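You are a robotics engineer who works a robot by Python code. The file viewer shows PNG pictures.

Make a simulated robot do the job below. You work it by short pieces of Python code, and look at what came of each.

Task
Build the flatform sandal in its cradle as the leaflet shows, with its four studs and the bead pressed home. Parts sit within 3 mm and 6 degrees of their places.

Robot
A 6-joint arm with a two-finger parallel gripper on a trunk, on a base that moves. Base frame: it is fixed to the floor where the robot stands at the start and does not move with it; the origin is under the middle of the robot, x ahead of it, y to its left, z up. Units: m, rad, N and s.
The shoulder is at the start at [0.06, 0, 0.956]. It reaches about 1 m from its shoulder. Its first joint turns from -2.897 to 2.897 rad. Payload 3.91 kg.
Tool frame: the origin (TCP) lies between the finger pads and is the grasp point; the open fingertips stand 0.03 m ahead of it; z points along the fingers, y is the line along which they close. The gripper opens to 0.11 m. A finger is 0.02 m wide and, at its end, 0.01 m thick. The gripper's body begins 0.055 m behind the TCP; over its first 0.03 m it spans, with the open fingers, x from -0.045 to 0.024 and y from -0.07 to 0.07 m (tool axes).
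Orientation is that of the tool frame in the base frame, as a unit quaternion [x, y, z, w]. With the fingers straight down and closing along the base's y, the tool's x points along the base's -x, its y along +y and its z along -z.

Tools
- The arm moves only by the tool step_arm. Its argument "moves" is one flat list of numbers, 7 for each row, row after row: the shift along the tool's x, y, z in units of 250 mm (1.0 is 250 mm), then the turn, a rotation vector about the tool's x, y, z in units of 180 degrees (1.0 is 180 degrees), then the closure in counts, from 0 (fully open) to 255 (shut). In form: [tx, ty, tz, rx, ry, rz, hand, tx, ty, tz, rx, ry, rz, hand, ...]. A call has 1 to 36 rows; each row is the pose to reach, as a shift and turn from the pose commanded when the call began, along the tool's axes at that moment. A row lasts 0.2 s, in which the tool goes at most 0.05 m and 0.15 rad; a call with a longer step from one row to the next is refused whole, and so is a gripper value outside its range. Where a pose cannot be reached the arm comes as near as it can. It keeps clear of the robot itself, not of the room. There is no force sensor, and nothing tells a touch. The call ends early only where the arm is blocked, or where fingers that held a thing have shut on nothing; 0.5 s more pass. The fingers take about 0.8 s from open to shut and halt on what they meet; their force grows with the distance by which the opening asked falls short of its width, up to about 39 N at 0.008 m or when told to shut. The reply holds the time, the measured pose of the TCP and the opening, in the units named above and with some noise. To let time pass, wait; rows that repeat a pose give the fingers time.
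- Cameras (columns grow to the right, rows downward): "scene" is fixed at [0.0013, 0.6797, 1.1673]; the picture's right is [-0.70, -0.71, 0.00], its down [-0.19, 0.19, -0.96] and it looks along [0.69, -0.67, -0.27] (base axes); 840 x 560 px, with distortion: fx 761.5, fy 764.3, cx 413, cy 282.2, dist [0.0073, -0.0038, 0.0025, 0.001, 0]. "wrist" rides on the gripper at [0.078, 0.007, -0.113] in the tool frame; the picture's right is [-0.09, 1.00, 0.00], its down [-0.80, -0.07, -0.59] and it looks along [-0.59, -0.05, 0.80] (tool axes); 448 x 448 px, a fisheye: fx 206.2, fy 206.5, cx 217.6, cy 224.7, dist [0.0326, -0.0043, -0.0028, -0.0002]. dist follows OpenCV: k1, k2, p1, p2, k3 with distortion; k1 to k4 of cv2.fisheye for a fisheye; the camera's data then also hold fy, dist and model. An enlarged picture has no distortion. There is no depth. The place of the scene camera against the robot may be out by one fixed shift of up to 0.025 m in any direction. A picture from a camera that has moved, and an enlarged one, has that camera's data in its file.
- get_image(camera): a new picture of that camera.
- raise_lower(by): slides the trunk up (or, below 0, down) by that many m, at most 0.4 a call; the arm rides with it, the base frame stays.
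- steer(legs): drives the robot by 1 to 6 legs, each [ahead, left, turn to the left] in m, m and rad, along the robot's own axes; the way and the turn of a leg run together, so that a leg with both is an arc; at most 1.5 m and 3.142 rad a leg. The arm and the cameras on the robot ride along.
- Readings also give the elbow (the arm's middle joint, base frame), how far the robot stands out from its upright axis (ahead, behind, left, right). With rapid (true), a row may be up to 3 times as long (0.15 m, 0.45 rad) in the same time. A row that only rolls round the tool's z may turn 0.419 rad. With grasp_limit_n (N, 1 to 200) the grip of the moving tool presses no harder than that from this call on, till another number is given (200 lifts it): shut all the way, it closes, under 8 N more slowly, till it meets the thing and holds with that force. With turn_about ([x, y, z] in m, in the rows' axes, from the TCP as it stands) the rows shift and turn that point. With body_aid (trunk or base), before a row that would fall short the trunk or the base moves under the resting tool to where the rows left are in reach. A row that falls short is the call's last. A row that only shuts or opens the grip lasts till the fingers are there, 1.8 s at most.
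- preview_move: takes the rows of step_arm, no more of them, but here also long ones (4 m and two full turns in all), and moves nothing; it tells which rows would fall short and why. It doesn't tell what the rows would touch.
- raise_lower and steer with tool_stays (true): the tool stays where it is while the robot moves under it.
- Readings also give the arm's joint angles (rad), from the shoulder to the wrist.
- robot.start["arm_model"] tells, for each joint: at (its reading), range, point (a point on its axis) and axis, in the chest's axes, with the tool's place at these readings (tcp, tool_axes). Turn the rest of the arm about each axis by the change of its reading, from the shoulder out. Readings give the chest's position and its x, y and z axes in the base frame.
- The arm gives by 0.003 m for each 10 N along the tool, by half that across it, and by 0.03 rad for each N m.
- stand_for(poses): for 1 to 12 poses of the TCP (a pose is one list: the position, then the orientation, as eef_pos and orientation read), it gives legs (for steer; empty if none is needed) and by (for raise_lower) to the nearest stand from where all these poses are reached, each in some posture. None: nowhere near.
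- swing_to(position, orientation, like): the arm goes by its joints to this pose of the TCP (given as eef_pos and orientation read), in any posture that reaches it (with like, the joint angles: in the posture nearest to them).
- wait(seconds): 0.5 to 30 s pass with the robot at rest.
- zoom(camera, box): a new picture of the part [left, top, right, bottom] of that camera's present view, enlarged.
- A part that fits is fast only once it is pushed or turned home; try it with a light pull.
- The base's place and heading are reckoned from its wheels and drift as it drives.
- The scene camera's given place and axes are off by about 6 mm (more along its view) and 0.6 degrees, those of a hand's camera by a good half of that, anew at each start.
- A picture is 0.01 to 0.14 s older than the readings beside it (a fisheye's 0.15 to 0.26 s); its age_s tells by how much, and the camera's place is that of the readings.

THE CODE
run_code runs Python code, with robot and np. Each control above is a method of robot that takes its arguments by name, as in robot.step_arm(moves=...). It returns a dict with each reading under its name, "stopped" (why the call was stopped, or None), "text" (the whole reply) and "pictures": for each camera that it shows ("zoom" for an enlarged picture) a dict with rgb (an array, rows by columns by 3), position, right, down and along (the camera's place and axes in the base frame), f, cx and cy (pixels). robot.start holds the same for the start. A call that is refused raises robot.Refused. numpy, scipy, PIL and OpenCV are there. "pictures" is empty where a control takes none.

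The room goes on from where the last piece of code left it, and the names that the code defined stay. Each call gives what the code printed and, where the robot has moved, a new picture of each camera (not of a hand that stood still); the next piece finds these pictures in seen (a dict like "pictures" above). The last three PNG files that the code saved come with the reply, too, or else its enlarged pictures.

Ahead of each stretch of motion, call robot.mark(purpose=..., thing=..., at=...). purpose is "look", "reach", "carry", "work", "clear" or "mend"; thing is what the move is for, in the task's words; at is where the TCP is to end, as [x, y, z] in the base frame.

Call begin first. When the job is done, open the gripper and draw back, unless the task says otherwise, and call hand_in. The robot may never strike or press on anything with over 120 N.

Request:
begin()

```text
The code runs in /workdir/runs/start0.
clock: 0.0
eef_pos: [0.4084, -0.1588, 1.1587]
orientation: [-0.001, 1.0, 0.001, 0.0]
finger_gap: 0.1102
joint angles: [0.257, 0.15, 0.0, 1.353, 0.0, 1.639, -0.257]
elbow: [0.0739, -0.0016, 1.3894]
trunk travel left (down, up): [-0.371, 0.169]
robot x, y, heading: [-0.0017, 0.001, 0.0]
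stands out: [0.464, 0.28, 0.28, 0.28]
chest position: [0.0004, -0.0007, 0.9561]
chest axes: [[1.0, 0.0, -0.0003], [0.0, 1.0, 0.0003], [0.0003, -0.0003, 1.0]]
at 0 s; pictures: scene, wrist
```

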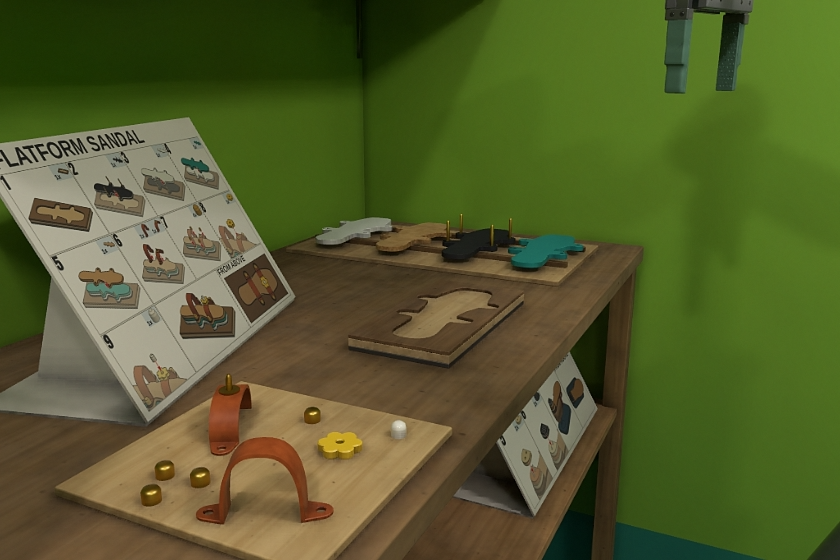

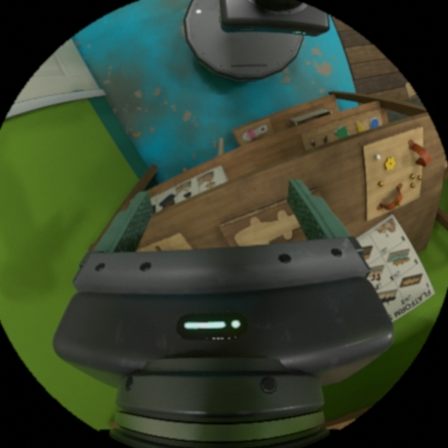

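```python
print(robot.start.keys())
print(robot.start['arm_model'])
from PIL import Image
def Z(cam, box, name):
    r = robot.zoom(camera=cam, box=box)
    p = r['pictures']['zoom']
    Image.fromarray(p['rgb']).save(name)
    return p
p=Z('scene',[0,110,300,430],'z1.png')
print({k:v for k,v in p.items() if k!='rgb'}, p['rgb'].shape)
p=Z('scene',[0,135,130,265],'z2.png')
p=Z('scene',[115,125,245,255],'z3.png')
```

```text
dict_keys(['stopped', 'text', 'clock', 'eef_pos', 'orientation', 'finger_gap', 'joint angles', 'elbow', 'trunk travel left (down, up)', 'robot x, y, heading', 'stands out', 'chest position', 'chest axes', 'pictures', 'arm_model'])
{'at': [0.25587, 0.14923, 0.0, 1.35298, 0.0, 1.63921, -0.25587], 'range': [[-2.86234, 2.86234], [-1.46608, 2.05949], [0.0, 0.0], [0.03491, 2.6529], [-2.86234, 2.86234], [-2.00713, 2.00713], [-3.00197, 3.00197]], 'point': [[0.0597, 0.0002, -0.1799], [0.0597, 0.0003, 0.0001], [0.0782, -0.0045, 0.1277], [0.0736, -0.0032, 0.4328], [0.1881, -0.0332, 0.3908], [0.4079, -0.158, 0.4077], [0.4079, -0.158, 0.3377]], 'axis': [[0.0003, -0.0003, -1.0], [0.2531, 0.9675, -0.0002], [0.0, 0.0, 0.0], [0.2531, 0.9675, -0.0002], [0.9652, -0.2524, 0.0688], [0.2531, 0.9675, -0.0003], [0.0003, -0.0004, -1.0]], 'slides': [False, False, False, False, False, False, False], 'tcp': [0.4079, -0.1581, 0.2027], 'tool_axes': [[-1.0, 0.0, -0.0003], [0.0, 1.0, -0.0004], [0.0003, -0.0004, -1.0]]}
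{'position': array([0.0013, 0.6797, 1.1673]), 'right': array([-0.7008, -0.7133,  0.    ]), 'down': array([-0.1924,  0.189 , -0.963 ]), 'along': array([ 0.6869, -0.6749, -0.2697]), 'f': 1346.2, 'cx': 758.5, 'cy': 304.3, 'age_s': 0.093} (564, 840, 3)
at 0 s; pictures: z1.png, z2.png, z3.png
```

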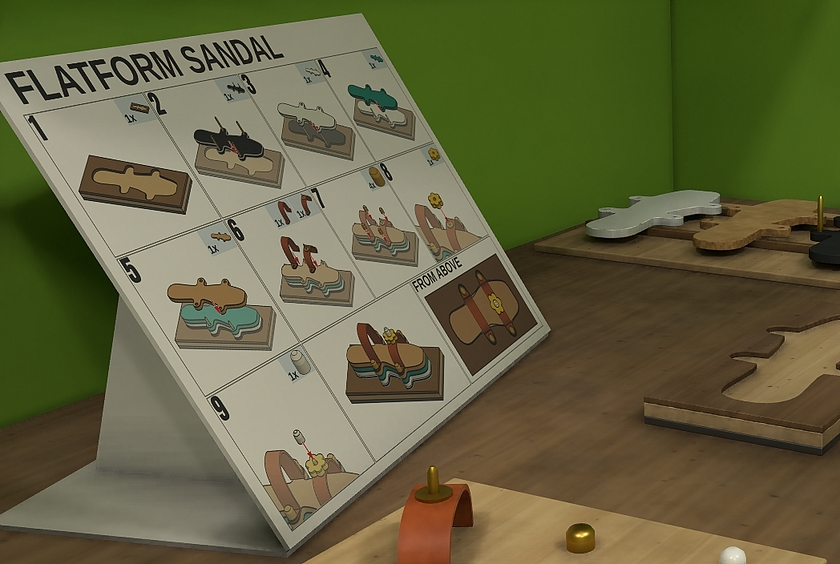

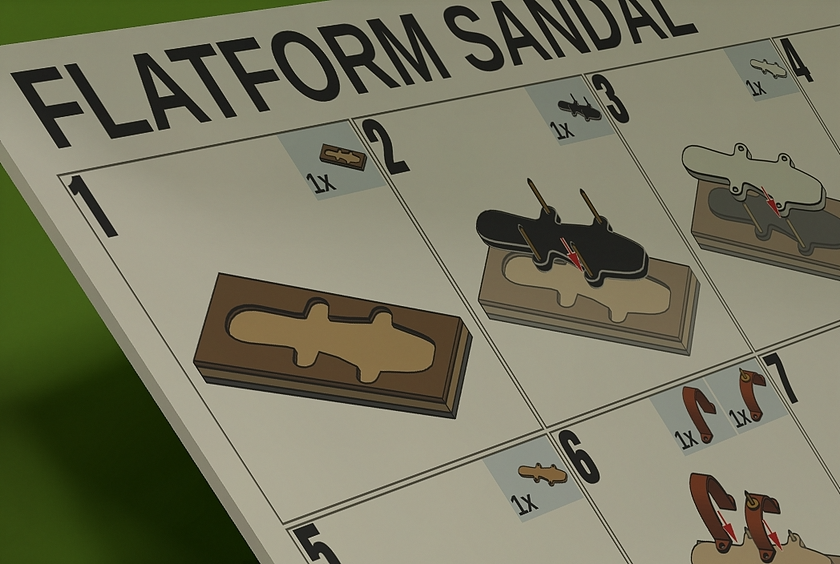

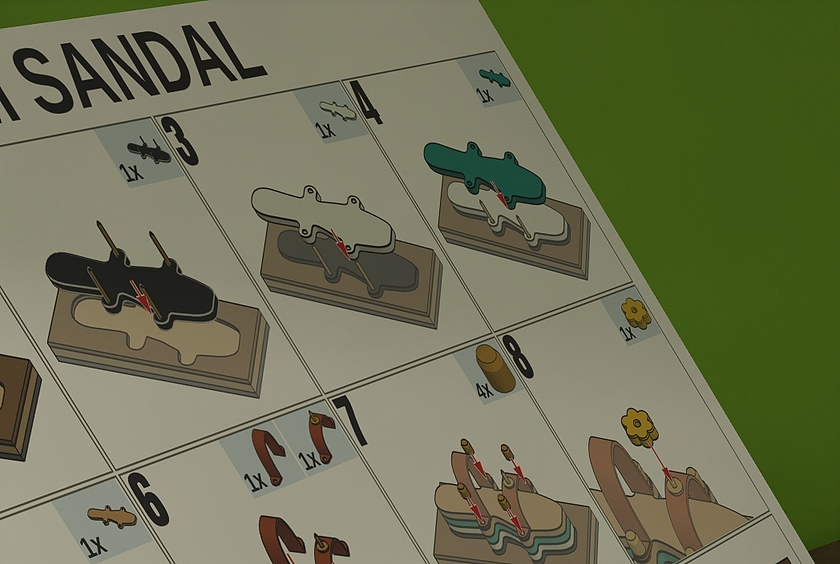

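```python
p=Z('scene',[55,215,195,315],'z1.png')
p=Z('scene',[160,250,300,345],'z2.png')
p=Z('scene',[90,310,230,420],'z3.png')
```

```text
at 0 s; pictures: z1.png, z2.png, z3.png
```

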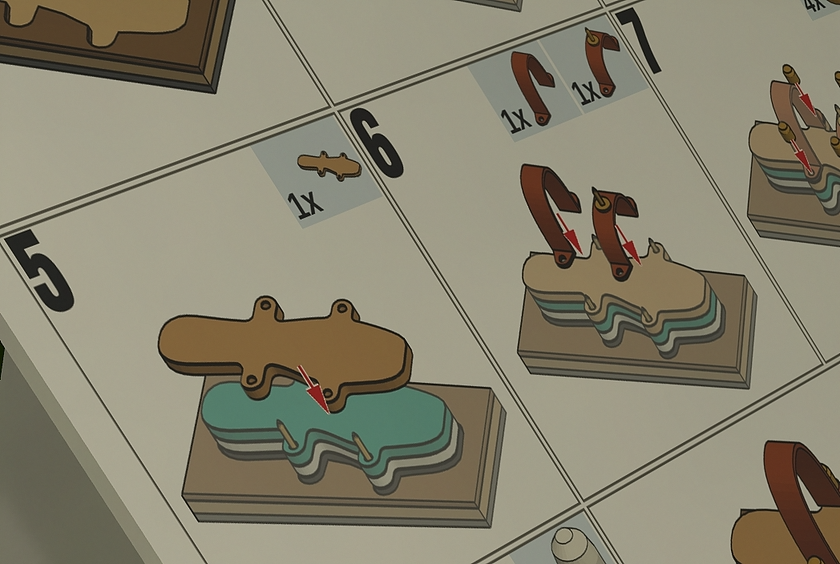

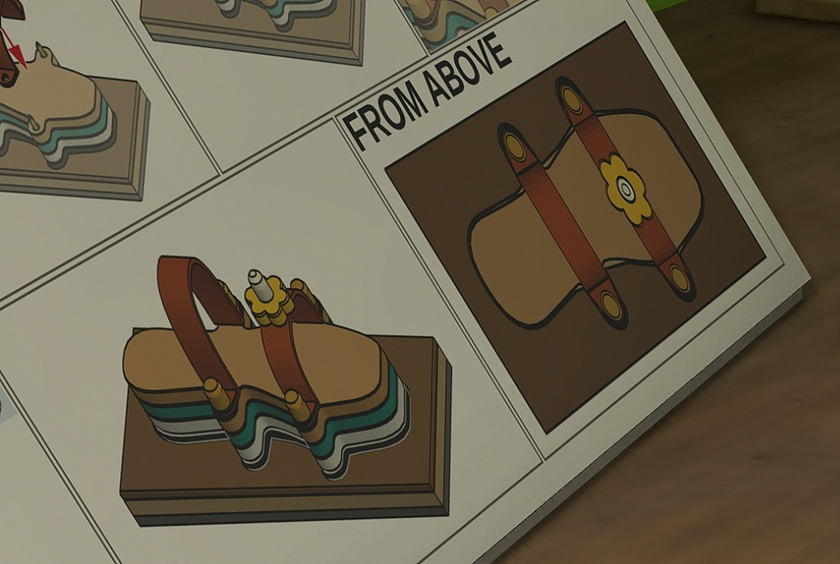

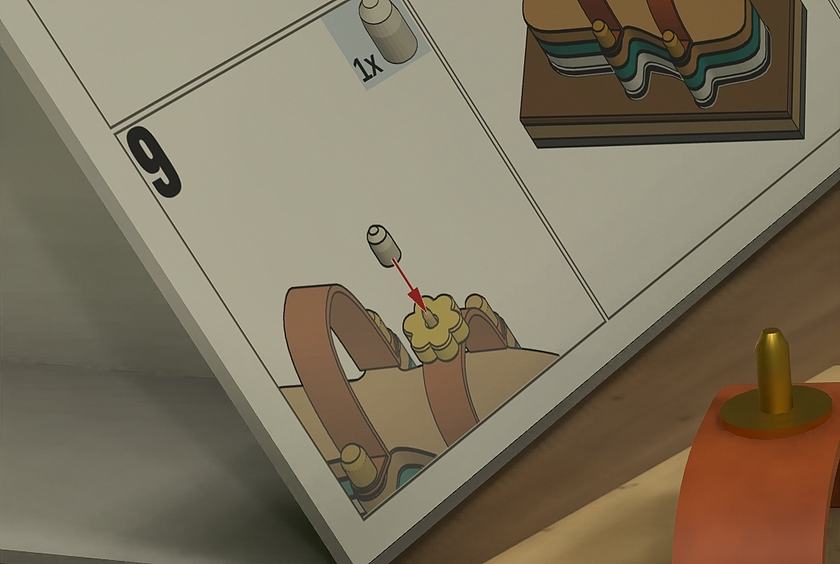

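```python
p=Z('scene',[300,190,460,290],'z1.png')
p=Z('scene',[430,190,610,300],'z2.png')
p=Z('scene',[340,265,540,385],'z3.png')
```

```text
at 0 s; pictures: z1.png, z2.png, z3.png
```

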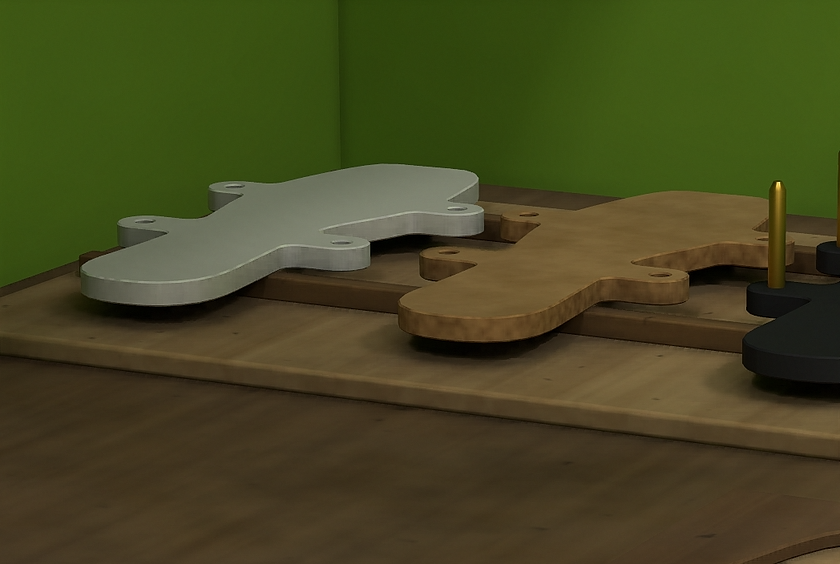

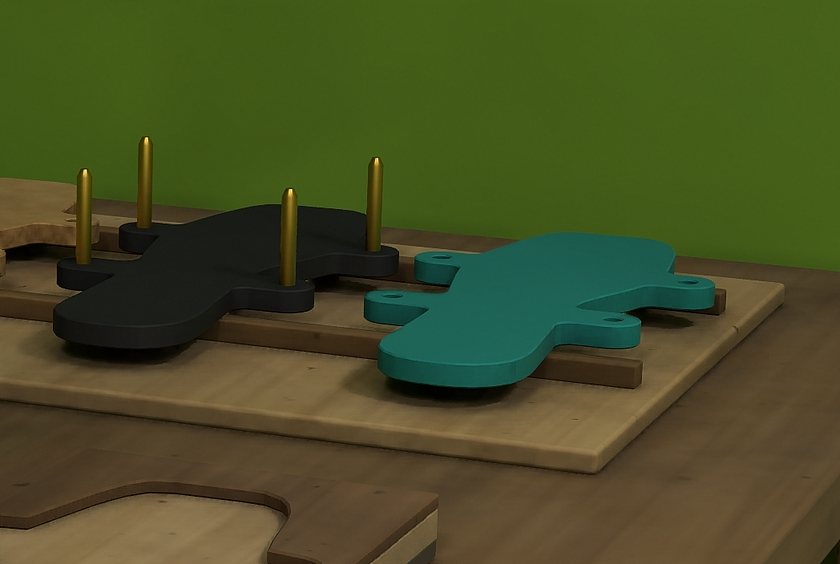

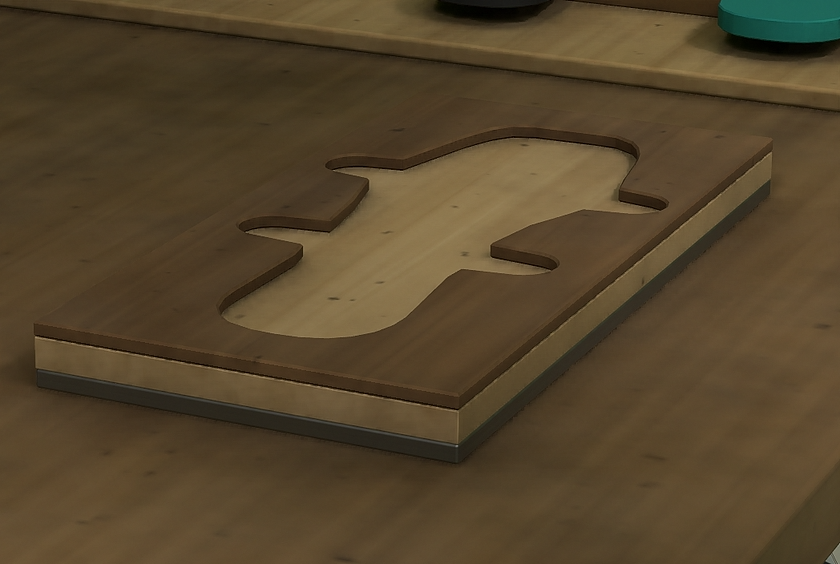

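```python
p=Z('scene',[120,360,360,540],'z1.png')
p=Z('scene',[280,380,440,480],'z2.png')
p=Z('wrist',[120,100,440,330],'z3.png')
```

```text
at 0 s; pictures: z1.png, z2.png, z3.png
```

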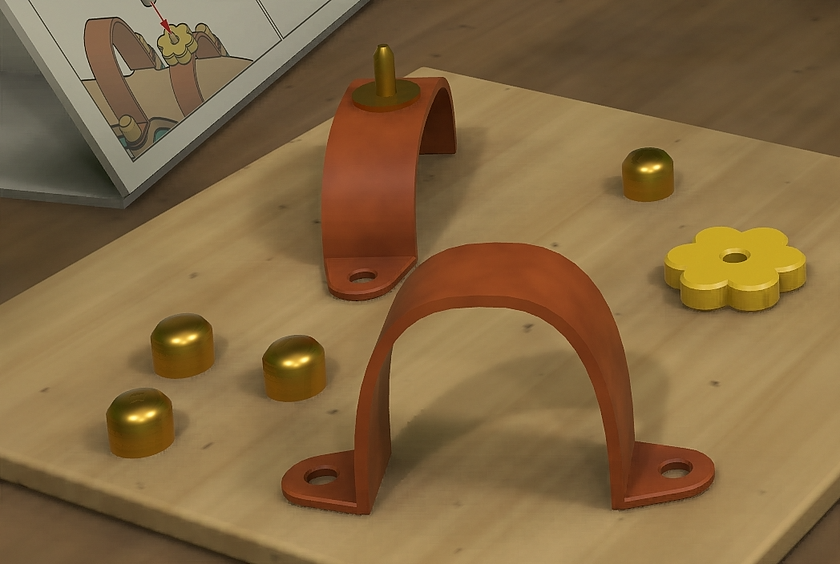

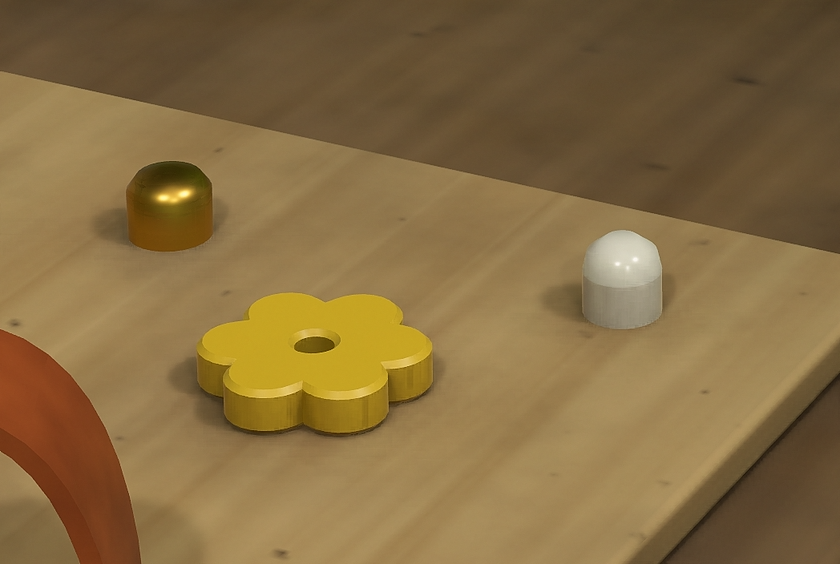

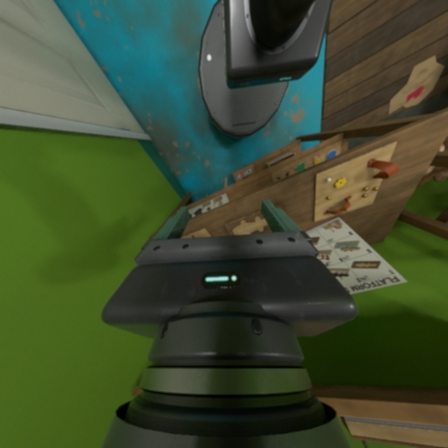

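```python
import cv2, pickle
from scipy.spatial.transform import Rotation as Rot
np.set_printoptions(precision=4, suppress=True)
print({k:v for k,v in robot.start['pictures']['wrist'].items() if k!='rgb'})
print({k:v for k,v in robot.start['pictures']['scene'].items() if k!='rgb'})
w0a=Z('wrist',[355,120,440,225],'z1.png')
print({k:v for k,v in w0a.items() if k!='rgb'})
w0b=Z('wrist',[215,180,305,270],'z2.png')
print({k:v for k,v in w0b.items() if k!='rgb'})
w0c=Z('wrist',[120,190,200,270],'z3.png')
```

```text
{'position': array([ 0.3302, -0.152 ,  1.272 ]), 'right': array([0.0873, 0.9962, 0.0002]), 'down': array([ 0.8014, -0.0703,  0.594 ]), 'along': array([ 0.5918, -0.0517, -0.8044]), 'f': 206.2, 'cx': 217.6, 'cy': 224.7, 'fy': 206.5, 'dist': array([ 0.0326, -0.0043, -0.0028, -0.0002]), 'model': 'fisheye', 'age_s': 0.194}
{'position': array([0.0013, 0.6797, 1.1673]), 'right': array([-0.7008, -0.7133,  0.    ]), 'down': array([-0.1924,  0.189 , -0.963 ]), 'along': array([ 0.6869, -0.6749, -0.2697]), 'f': 761.5, 'cx': 413.0, 'cy': 282.2, 'fy': 764.3, 'dist': array([ 0.0073, -0.0038,  0.0025,  0.001 ,  0.    ]), 'model': 'radial', 'age_s': 0.093}
{'position': array([ 0.3302, -0.152 ,  1.272 ]), 'right': array([0.0873, 0.9962, 0.0002]), 'down': array([ 0.8014, -0.0703,  0.594 ]), 'along': array([ 0.5918, -0.0517, -0.8044]), 'f': 208.7, 'cx': 0.3, 'cy': 447.3, 'age_s': 0.194}
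{'position': array([ 0.3302, -0.152 ,  1.272 ]), 'right': array([0.0873, 0.9962, 0.0002]), 'down': array([ 0.8014, -0.0703,  0.594 ]), 'along': array([ 0.5918, -0.0517, -0.8044]), 'f': 956.6, 'cx': 12.2, 'cy': 222.1, 'age_s': 0.194}
at 0 s; pictures: z1.png, z2.png, z3.png
```

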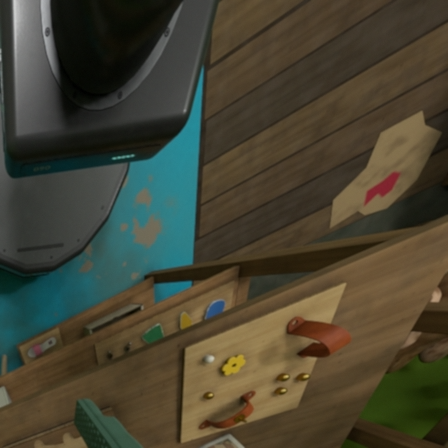

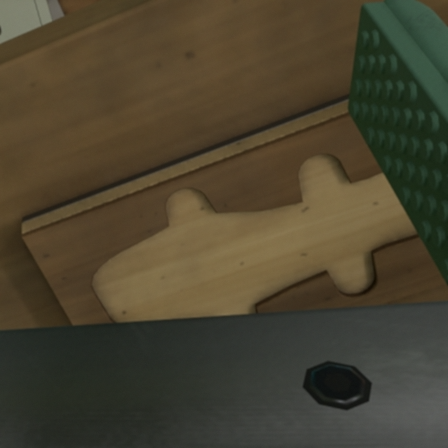

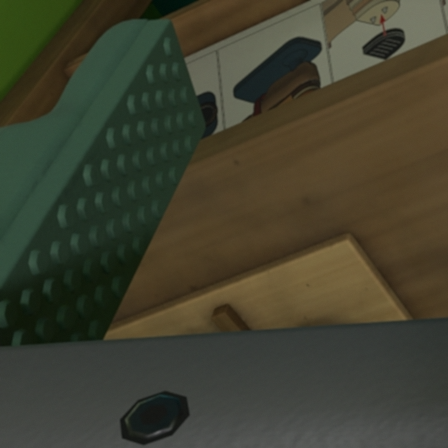

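```python
def axes(p):
    R=np.stack([p['right'],p['down'],p['along']],1)
    U,S,Vt=np.linalg.svd(R); return U@Vt
def Kof(p): return np.array([[p['f'],0,p['cx']],[0,p.get('fy',p['f']),p['cy']],[0,0,1.]])
def raycam(p,uv):
    uv=np.array(uv,float).reshape(-1,1,2)
    m=p.get('model')
    if m=='fisheye': n=cv2.fisheye.undistortPoints(uv,Kof(p),np.array(p['dist'],float)).reshape(-1,2)
    elif m=='radial': n=cv2.undistortPoints(uv,Kof(p),np.array(p['dist'],float)).reshape(-1,2)
    else: n=(uv.reshape(-1,2)-[p['cx'],p['cy']])/[p['f'],p.get('fy',p['f'])]
    d=np.c_[n,np.ones(len(n))]; return d/np.linalg.norm(d,axis=1,keepdims=True)
def ray(p,uv):
    d=raycam(p,uv)@axes(p).T
    return d
def proj(p,P):
    P=np.array(P,float).reshape(-1,3)
    c=(P-p['position'])@axes(p)
    m=p.get('model')
    if m=='fisheye':
        r=np.hypot(c[:,0],c[:,1]); th=np.arctan2(r,c[:,2]); k=p['dist']
        td=th*(1+k[0]*th**2+k[1]*th**4+k[2]*th**6+k[3]*th**8)
        n=c[:,:2]*(td/np.maximum(r,1e-12))[:,None]
        return n*[p['f'],p['fy']]+[p['cx'],p['cy']]
    if m=='radial':
        return cv2.projectPoints(c,np.zeros(3),np.zeros(3),Kof(p),np.array(p['dist'],float))[0].reshape(-1,2)
    return c[:,:2]/c[:,2:]*[p['f'],p.get('fy',p['f'])]+[p['cx'],p['cy']]
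def onz(p,uv,z):
    d=ray(p,uv); o=np.array(p['position']); t=(z-o[2])/d[:,2]
    return o+d*t[:,None]
def tri(obs):
    A=np.zeros((3,3));b=np.zeros(3);L=[]
    for p,uv in obs:
        d=ray(p,uv)[0];M=np.eye(3)-np.outer(d,d);A+=M;b+=M@p['position'];L.append((M,p['position']))
    X=np.linalg.solve(A,b)
    return X,[round(float(np.linalg.norm(M@(X-o)))*1000,2) for M,o in L]
def show(p,name,box=None,s=2,grid=None,pts=None,gain=1.0):
    im=p['rgb'] if isinstance(p,dict) else p
    if box is None: box=[0,0,im.shape[1],im.shape[0]]
    l,t,r,b=box
    c=cv2.resize(im[t:b,l:r],None,fx=s,fy=s,interpolation=cv2.INTER_CUBIC)
    c=np.clip(255*(c/255.)**(1/gain),0,255).astype(np.uint8).copy()
    if grid:
        for x in range((l//grid+1)*grid,r,grid):
            X=int((x-l+.5)*s); cv2.line(c,(X,0),(X,8),(255,255,255),1); cv2.putText(c,str(x),(X-12,20),0,.4,(255,255,0),1)
            for y in range((t//grid+1)*grid,b,grid):
                Y=int((y-t+.5)*s); cv2.drawMarker(c,(X,Y),(255,255,255),cv2.MARKER_CROSS,5,1)
        for y in range((t//grid+1)*grid,b,grid):
            Y=int((y-t+.5)*s); cv2.putText(c,str(y),(2,Y+4),0,.4,(255,255,0),1)
    if pts is not None:
        for q in np.array(pts).reshape(-1,2):
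            if np.all(np.abs(q)<1e4): cv2.circle(c,(int(((q[0]-l+.5)*s-.5)*16),int(((q[1]-t+.5)*s-.5)*16)),20,(255,0,255),-1,cv2.LINE_AA,4)
    Image.fromarray(c).save(name)
def zoom(cam,box): return robot.zoom(camera=cam,box=[int(round(x)) for x in box])['pictures']['zoom']
S0=robot.start['pictures']['scene']; W0=robot.start['pictures']['wrist']
sc=zoom('scene',[340,265,540,385]); st=zoom('scene',[430,190,610,300]); sf=zoom('scene',[280,380,440,480]); sp=zoom('scene',[120,360,360,540]); sw=zoom('scene',[300,190,460,290])
print('cradle corner tan top',tri([(sc,(772,153)),(w0b,(23,234))]))
print('tray corner',tri([(st,(598,457)),(w0c,(350,236))]))
print('rail end',tri([(st,(641,362)),(w0c,(226,309))]))
print('flower',tri([(sf,(314,340)),(w0a,(233.5,365))]))
print('bead',tri([(sf,(622,265)),(w0a,(209.5,359.5))]))
print('tray2 corner',tri([(S0,(452,427)),(w0a,(186,348))]))
```

```text
cradle corner tan top (array([ 0.6437, -0.1742,  0.8547]), [1.74, 1.74])
tray corner (array([ 0.6577, -0.2791,  0.8486]), [2.02, 2.02])
rail end (array([ 0.6902, -0.3501,  0.8627]), [1.86, 1.86])
flower (array([0.4843, 0.2946, 0.8479]), [1.81, 1.81])
bead (array([0.4677, 0.2397, 0.8496]), [0.51, 0.51])
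tray2 corner (array([0.4446, 0.1922, 0.8413]), [0.22, 0.22])
at 0 s; pictures: 019_zoom.png, 020_zoom.png, 021_zoom.png
```

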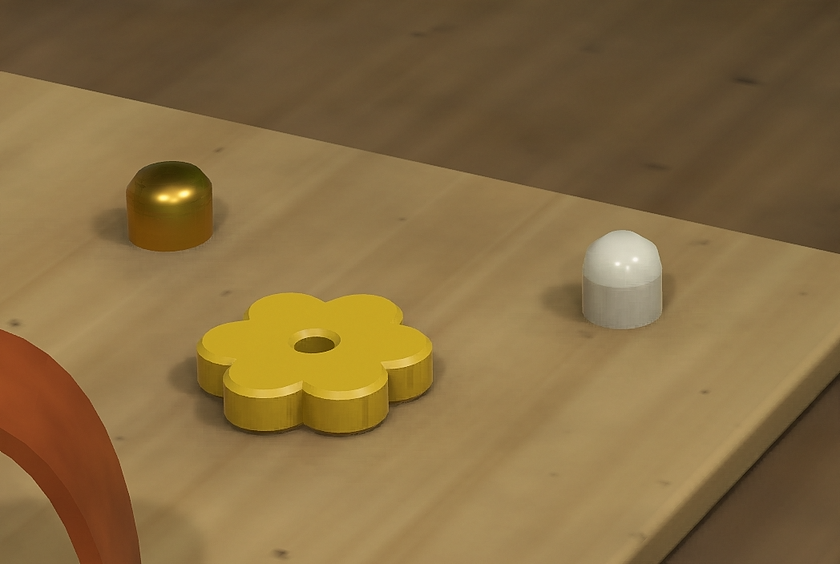

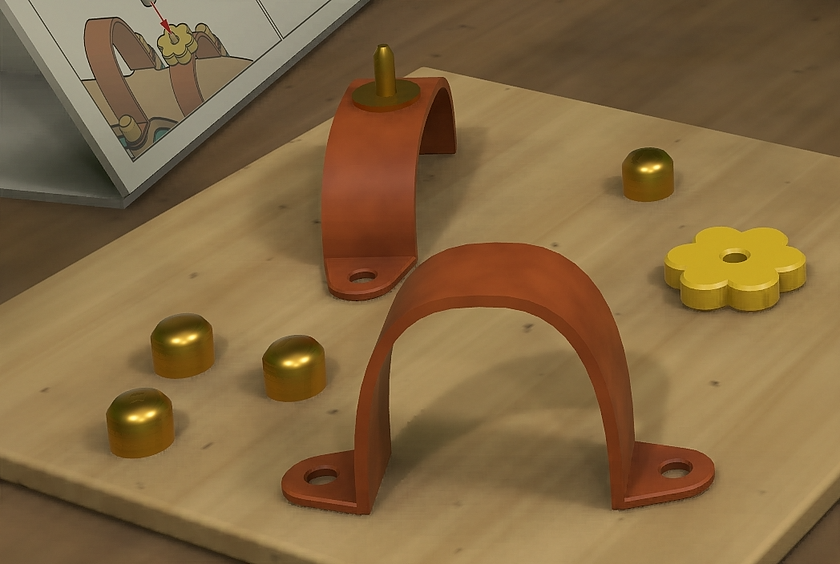

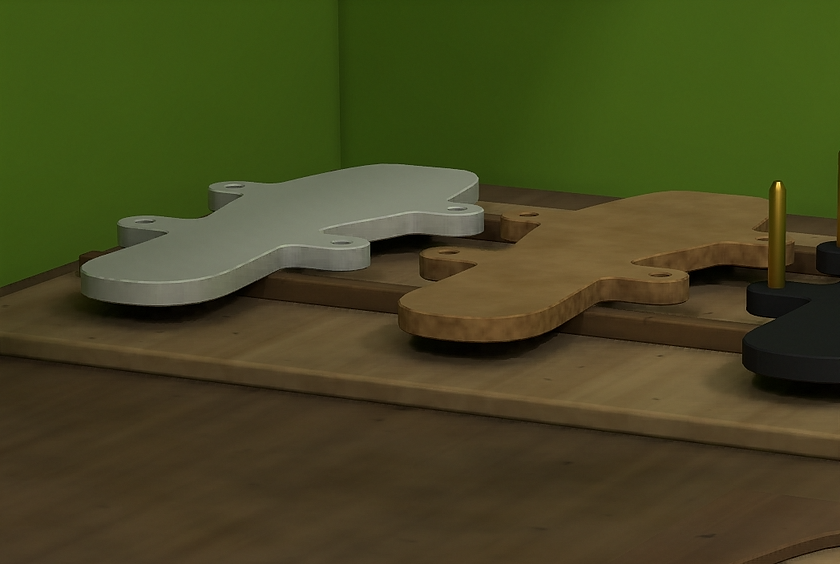

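```python
print('cradle top corners',onz(sc,[(34,324),(459,397),(772,139),(458,97)],0.857))
print('cradle ears',onz(sc,[(238,226),(326,163),(559,262),(668,203)],0.857))
print('black pin bases',onz(st,[(83,262),(145,226),(288,285),(374,250)],0.873))
print('teal holes',onz(st,[(392,295),(441,257),(615,319),(688,283)],0.873))
print('white holes',onz(sw,[(144,220),(233,185),(342,242),(457,208)],0.873))
print('cork holes',onz(sw,[(448,252),(528,214),(659,274),(768,238)],0.873))
print('tray',onz(S0,[(286,247),(560,281),(599,244)],0.848))
print('table',onz(S0,[(643,246),(378,217),(380,548)],0.838))
print('tray2',onz(S0,[(452,427),(240,380),(56,488)],0.841))
print('leaflet bottom',onz(S0,[(296,300),(148,423),(0,411)],0.835))
print('studs',onz(sp,[(140,442),(183,363),(295,386),(648,190)],0.841))
print('straps',onz(sp,[(322,476),(677,467),(363,275)],0.844))
a=Z('scene',[250,0,500,260],'z1.png')
a=Z('scene',[630,0,780,110],'z2.png')
show(S0,'z3.png',s=1.5,gain=2)
```

```text
cradle top corners [[ 0.6784  0.1248  0.857 ]
 [ 0.5523  0.0805  0.857 ]
 [ 0.6462 -0.1796  0.857 ]
 [ 0.7593 -0.1419  0.857 ]]
cradle ears [[ 0.7043  0.0195  0.857 ]
 [ 0.7339 -0.0492  0.857 ]
 [ 0.6094 -0.0258  0.857 ]
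 [ 0.6244 -0.0964  0.857 ]]
black pin bases [[ 0.9021 -0.2921  0.873 ]
 [ 0.9298 -0.3581  0.873 ]
 [ 0.8222 -0.3176  0.873 ]
 [ 0.8378 -0.388   0.873 ]]
teal holes [[ 0.785  -0.3321  0.873 ]
 [ 0.812  -0.3964  0.873 ]
 [ 0.706  -0.3588  0.873 ]
 [ 0.7204 -0.426   0.873 ]]
white holes [[ 1.1395 -0.2083  0.873 ]
 [ 1.168  -0.2739  0.873 ]
 [ 1.0594 -0.2344  0.873 ]
 [ 1.0756 -0.3049  0.873 ]]
cork holes [[ 1.0204 -0.2498  0.873 ]
 [ 1.0491 -0.316   0.873 ]
 [ 0.9429 -0.2771  0.873 ]
 [ 0.9578 -0.3477  0.873 ]]
tray [[ 1.1533 -0.1206  0.848 ]
 [ 0.6588 -0.2883  0.848 ]
 [ 0.759  -0.5581  0.848 ]]
table [[ 0.7141 -0.6425  0.838 ]
 [ 1.2932 -0.4764  0.838 ]
 [ 0.3563  0.364   0.838 ]]
tray2 [[0.4453 0.1918 0.841 ]
 [0.6839 0.2736 0.841 ]
 [0.597  0.5002 0.841 ]]
leaflet bottom [[0.9003 0.0416 0.835 ]
 [0.6676 0.3879 0.835 ]
 [0.7989 0.4817 0.835 ]]
studs [[0.5245 0.4544 0.841 ]
 [0.5528 0.4284 0.841 ]
 [0.5215 0.4132 0.841 ]
 [0.5494 0.2775 0.841 ]]
straps [[0.4747 0.4322 0.844 ]
 [0.4178 0.3687 0.844 ]
 [0.5573 0.3715 0.844 ]]
at 0 s; pictures: z1.png, z2.png, z3.png
```

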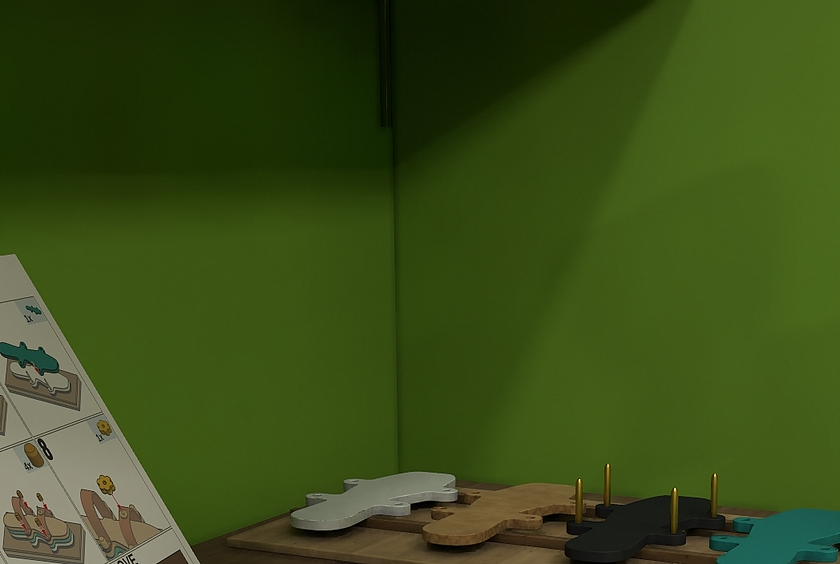

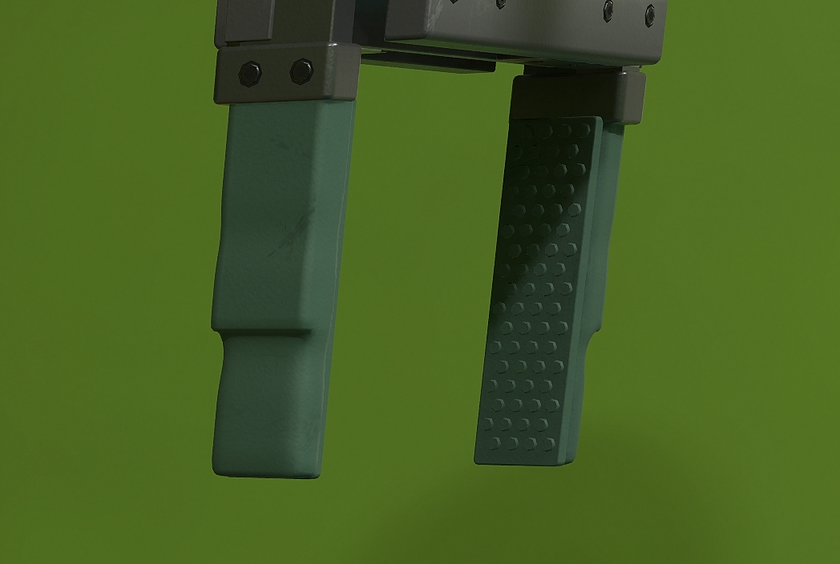

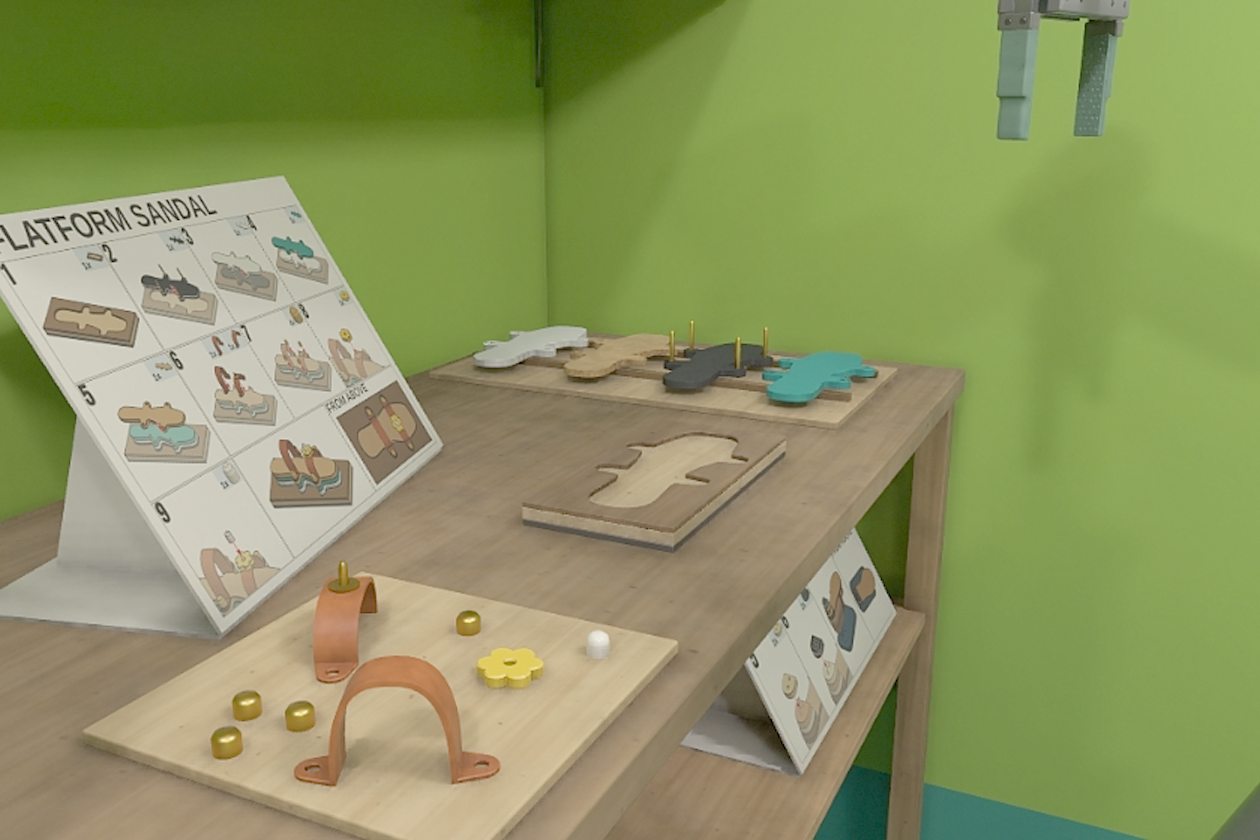

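```python
r=robot.get_image(camera='wrist'); print(r.keys()); print(r['text'])
for i in range(5):
    r=robot.get_image(camera='wrist'); p=r['pictures']['wrist']; print(p['position'],p['right'],p['along'],p['age_s'])
TH=np.radians(19.5); U=np.array([np.cos(TH),np.sin(TH),0]); V=np.array([-np.sin(TH),np.cos(TH),0]); ZZ=np.array([0,0,1.])
def rect(p,c,z,w,h,res=0.0003,ex=None,ey=None):
    ex=-V if ex is None else ex; ey=-U if ey is None else ey
    xs=(np.arange(int(w/res))*res-w/2); ys=(np.arange(int(h/res))*res-h/2)
    X,Y=np.meshgrid(xs,ys); P=np.array([c[0],c[1],z])+X[...,None]*ex+Y[...,None]*ey
    q=proj(p,P.reshape(-1,3)).reshape(X.shape+(2,)).astype(np.float32)
    return cv2.remap(p['rgb'],q[...,0],q[...,1],cv2.INTER_CUBIC)
show(rect(sc,(0.665,-0.03),0.857,0.32,0.16),'z1.png',s=1,grid=100,gain=1.5)
show(rect(st,(0.81,-0.355),0.873,0.32,0.28),'z2.png',s=1,grid=100,gain=1.5)
```

```text
dict_keys(['stopped', 'text', 'taken', 'pictures'])
taken
[ 0.3302 -0.152   1.272 ] [0.0873 0.9962 0.0002] [ 0.5918 -0.0517 -0.8044] 0.194
[ 0.3302 -0.152   1.272 ] [0.0873 0.9962 0.0002] [ 0.5918 -0.0517 -0.8044] 0.194
[ 0.3302 -0.152   1.272 ] [0.0873 0.9962 0.0002] [ 0.5918 -0.0517 -0.8044] 0.194
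[ 0.3302 -0.152   1.272 ] [0.0873 0.9962 0.0002] [ 0.5918 -0.0517 -0.8044] 0.194
[ 0.3302 -0.152   1.272 ] [0.0873 0.9962 0.0002] [ 0.5918 -0.0517 -0.8044] 0.194
at 0 s; pictures: z1.png, z2.png
```

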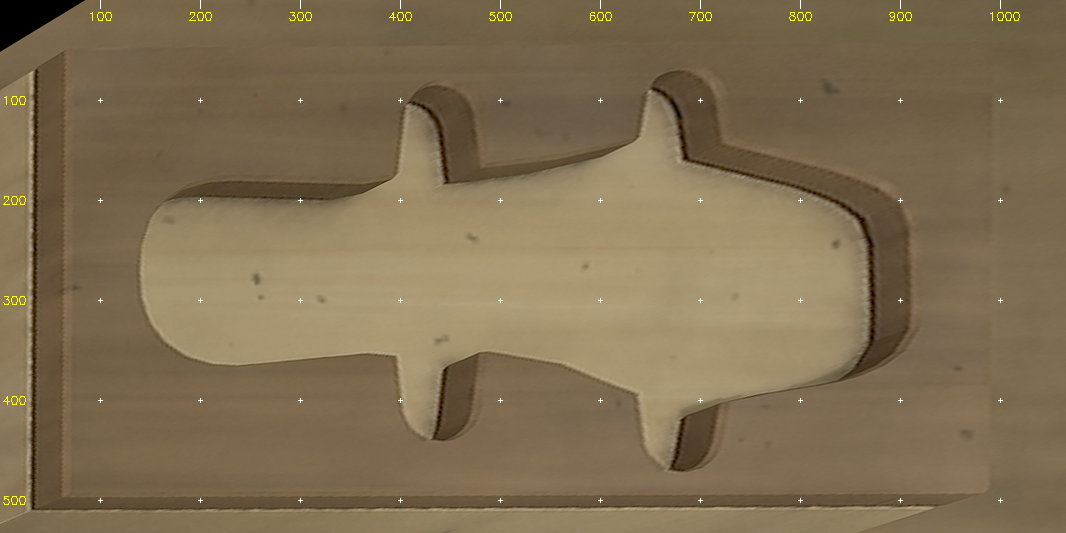

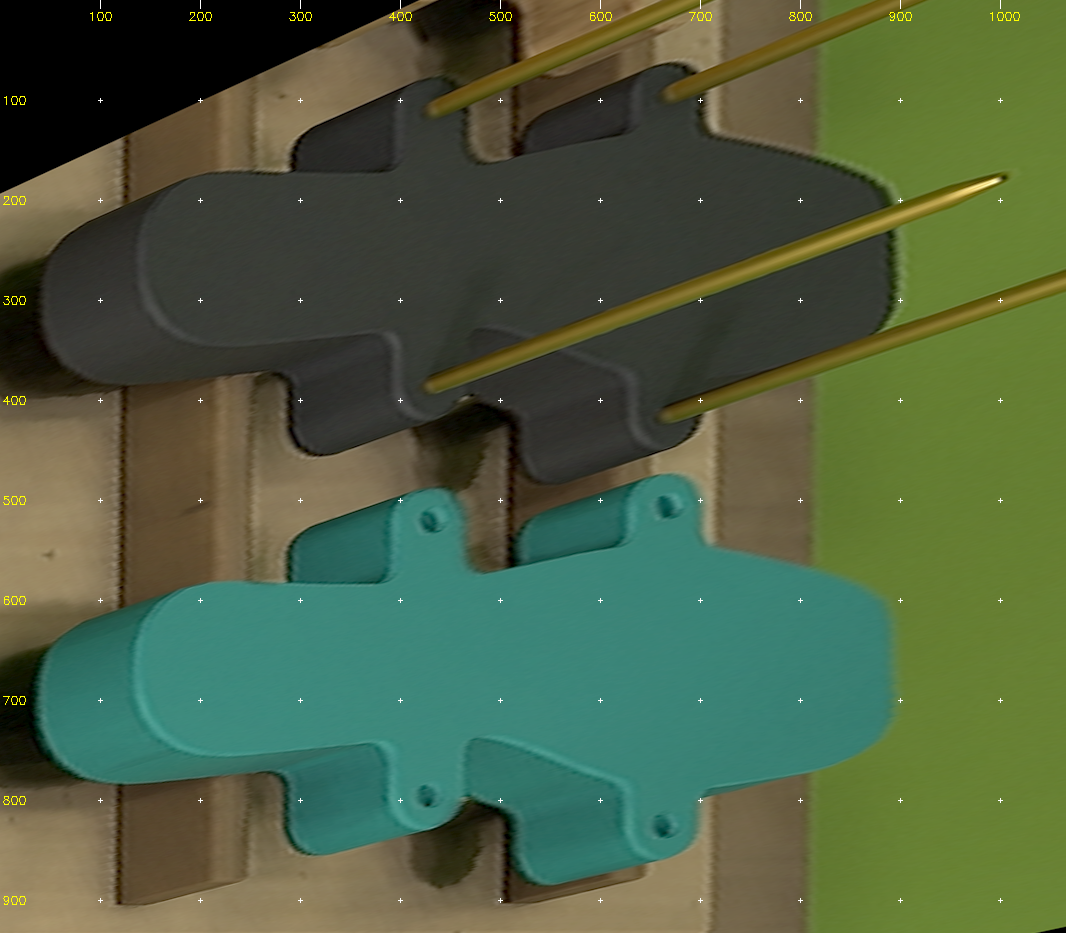

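```python
a=zoom('wrist',[100,60,260,210]); show(a,'z1.png',s=2,grid=50)
show(W0,'z2.png',s=2,grid=50)
def uv_(P): P=np.array(P).reshape(-1,3); return np.c_[P@U,P@V,P[:,2]]
print(uv_(onz(W0,[(90,100),(135,175),(243,80),(186,35)],0.0)))
def Rdown(phi):
    x=np.array([np.cos(phi),np.sin(phi),0]); z=np.array([0,0,-1.]); return np.stack([x,np.cross(z,x),z],1)
q=Rot.from_matrix(Rdown(TH-np.pi/2)).as_quat()
poses=[list(p)+list(q) for p in [(1.11,-0.25,0.89),(1.11,-0.25,0.97),(0.755,-0.375,0.89),(0.665,-0.03,0.885),(0.665,-0.03,1.0)]]
print(robot.stand_for(poses=poses)['text'])
```

```text
[[-0.1135 -0.9719  0.    ]
 [ 0.4914 -0.9849  0.    ]
 [ 0.2532 -0.0925  0.    ]
 [-0.1292 -0.2657  0.    ]]
legs: [[0.375, -0.375, 0.0]]
by: 0.1
at 0 s; pictures: scene, wrist, z1.png, z2.png
```

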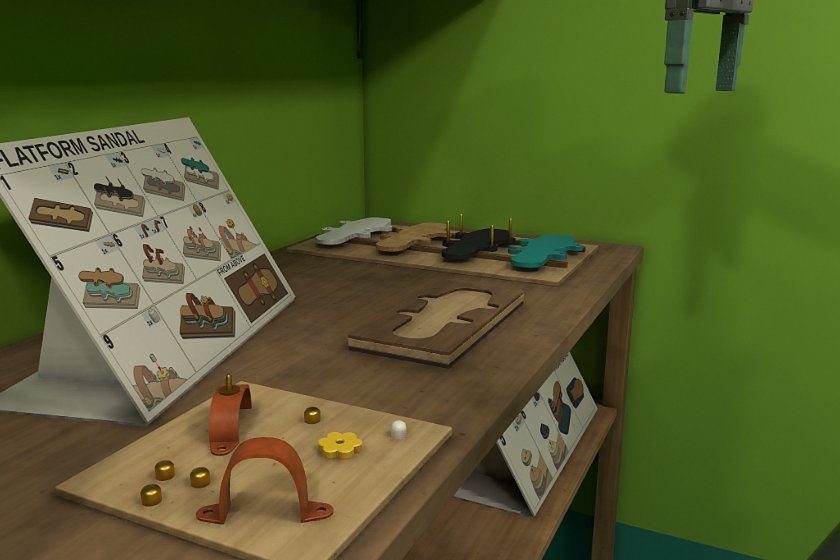

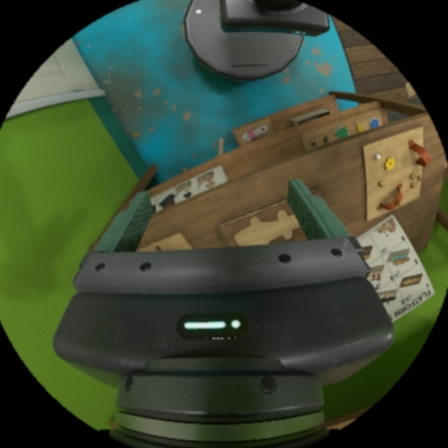

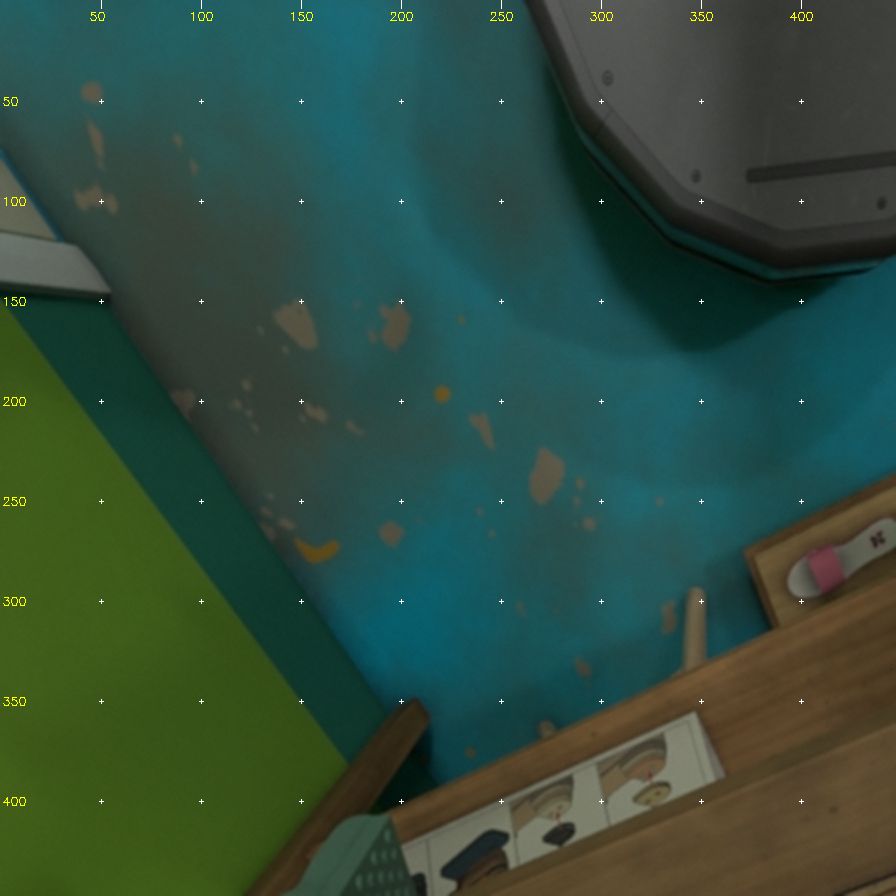

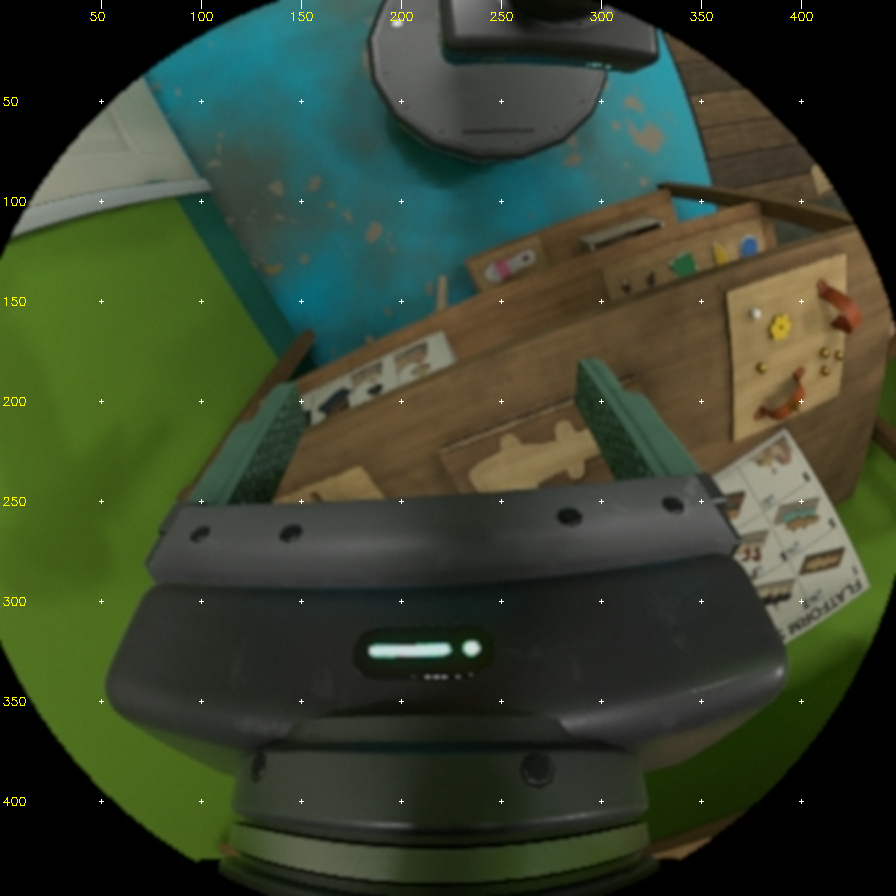

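```python
print(uv_(onz(a,[(347,295),(372,275),(207,352)],0.0)), uv_(onz(a,[(372,275)],0.15)))
def rel(p0,R0,p,R,g):
    t=R0.T@(np.array(p)-p0); rv=Rot.from_matrix(R0.T@R).as_rotvec()
    return list(t/0.25)+list(rv/np.pi)+[g]
p0=np.array(robot.start['eef_pos']); R0=Rot.from_quat(robot.start['orientation']).as_matrix()
Rs=Rdown(TH-np.pi/2)
for ub,vb,dz in [(0.165,-0.53,0.0),(0.165,-0.53,0.1),(0.185,-0.53,0.1),(0.2,-0.53,0.1)]:
    b=ub*U+vb*V+dz*ZZ
    for tgt in [(1.11,-0.25,0.895),(1.11,-0.25,0.96)]:
        r=robot.preview_move(moves=[float(x) for x in rel(p0,R0,np.array(tgt)-b,Rs,0)])
        print(ub,vb,dz,b,tgt,r['text'])
```

```text
[[ 0.5281 -0.3536  0.    ]
 [ 0.509  -0.268   0.    ]
 [ 0.4991 -0.8212  0.    ]] [[ 0.4797 -0.2663  0.15  ]]
0.165 -0.53 0.0 [ 0.3325 -0.4445  0.    ] (1.11, -0.25, 0.895) every row is in reach
0.165 -0.53 0.0 [ 0.3325 -0.4445  0.    ] (1.11, -0.25, 0.96) every row is in reach
0.165 -0.53 0.1 [ 0.3325 -0.4445  0.1   ] (1.11, -0.25, 0.895) every row is in reach
0.165 -0.53 0.1 [ 0.3325 -0.4445  0.1   ] (1.11, -0.25, 0.96) every row is in reach
0.185 -0.53 0.1 [ 0.3513 -0.4378  0.1   ] (1.11, -0.25, 0.895) every row is in reach
0.185 -0.53 0.1 [ 0.3513 -0.4378  0.1   ] (1.11, -0.25, 0.96) every row is in reach
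0.2 -0.53 0.1 [ 0.3654 -0.4328  0.1   ] (1.11, -0.25, 0.895) every row is in reach
0.2 -0.53 0.1 [ 0.3654 -0.4328  0.1   ] (1.11, -0.25, 0.96) every row is in reach
at 0 s; pictures: scene, wrist
```

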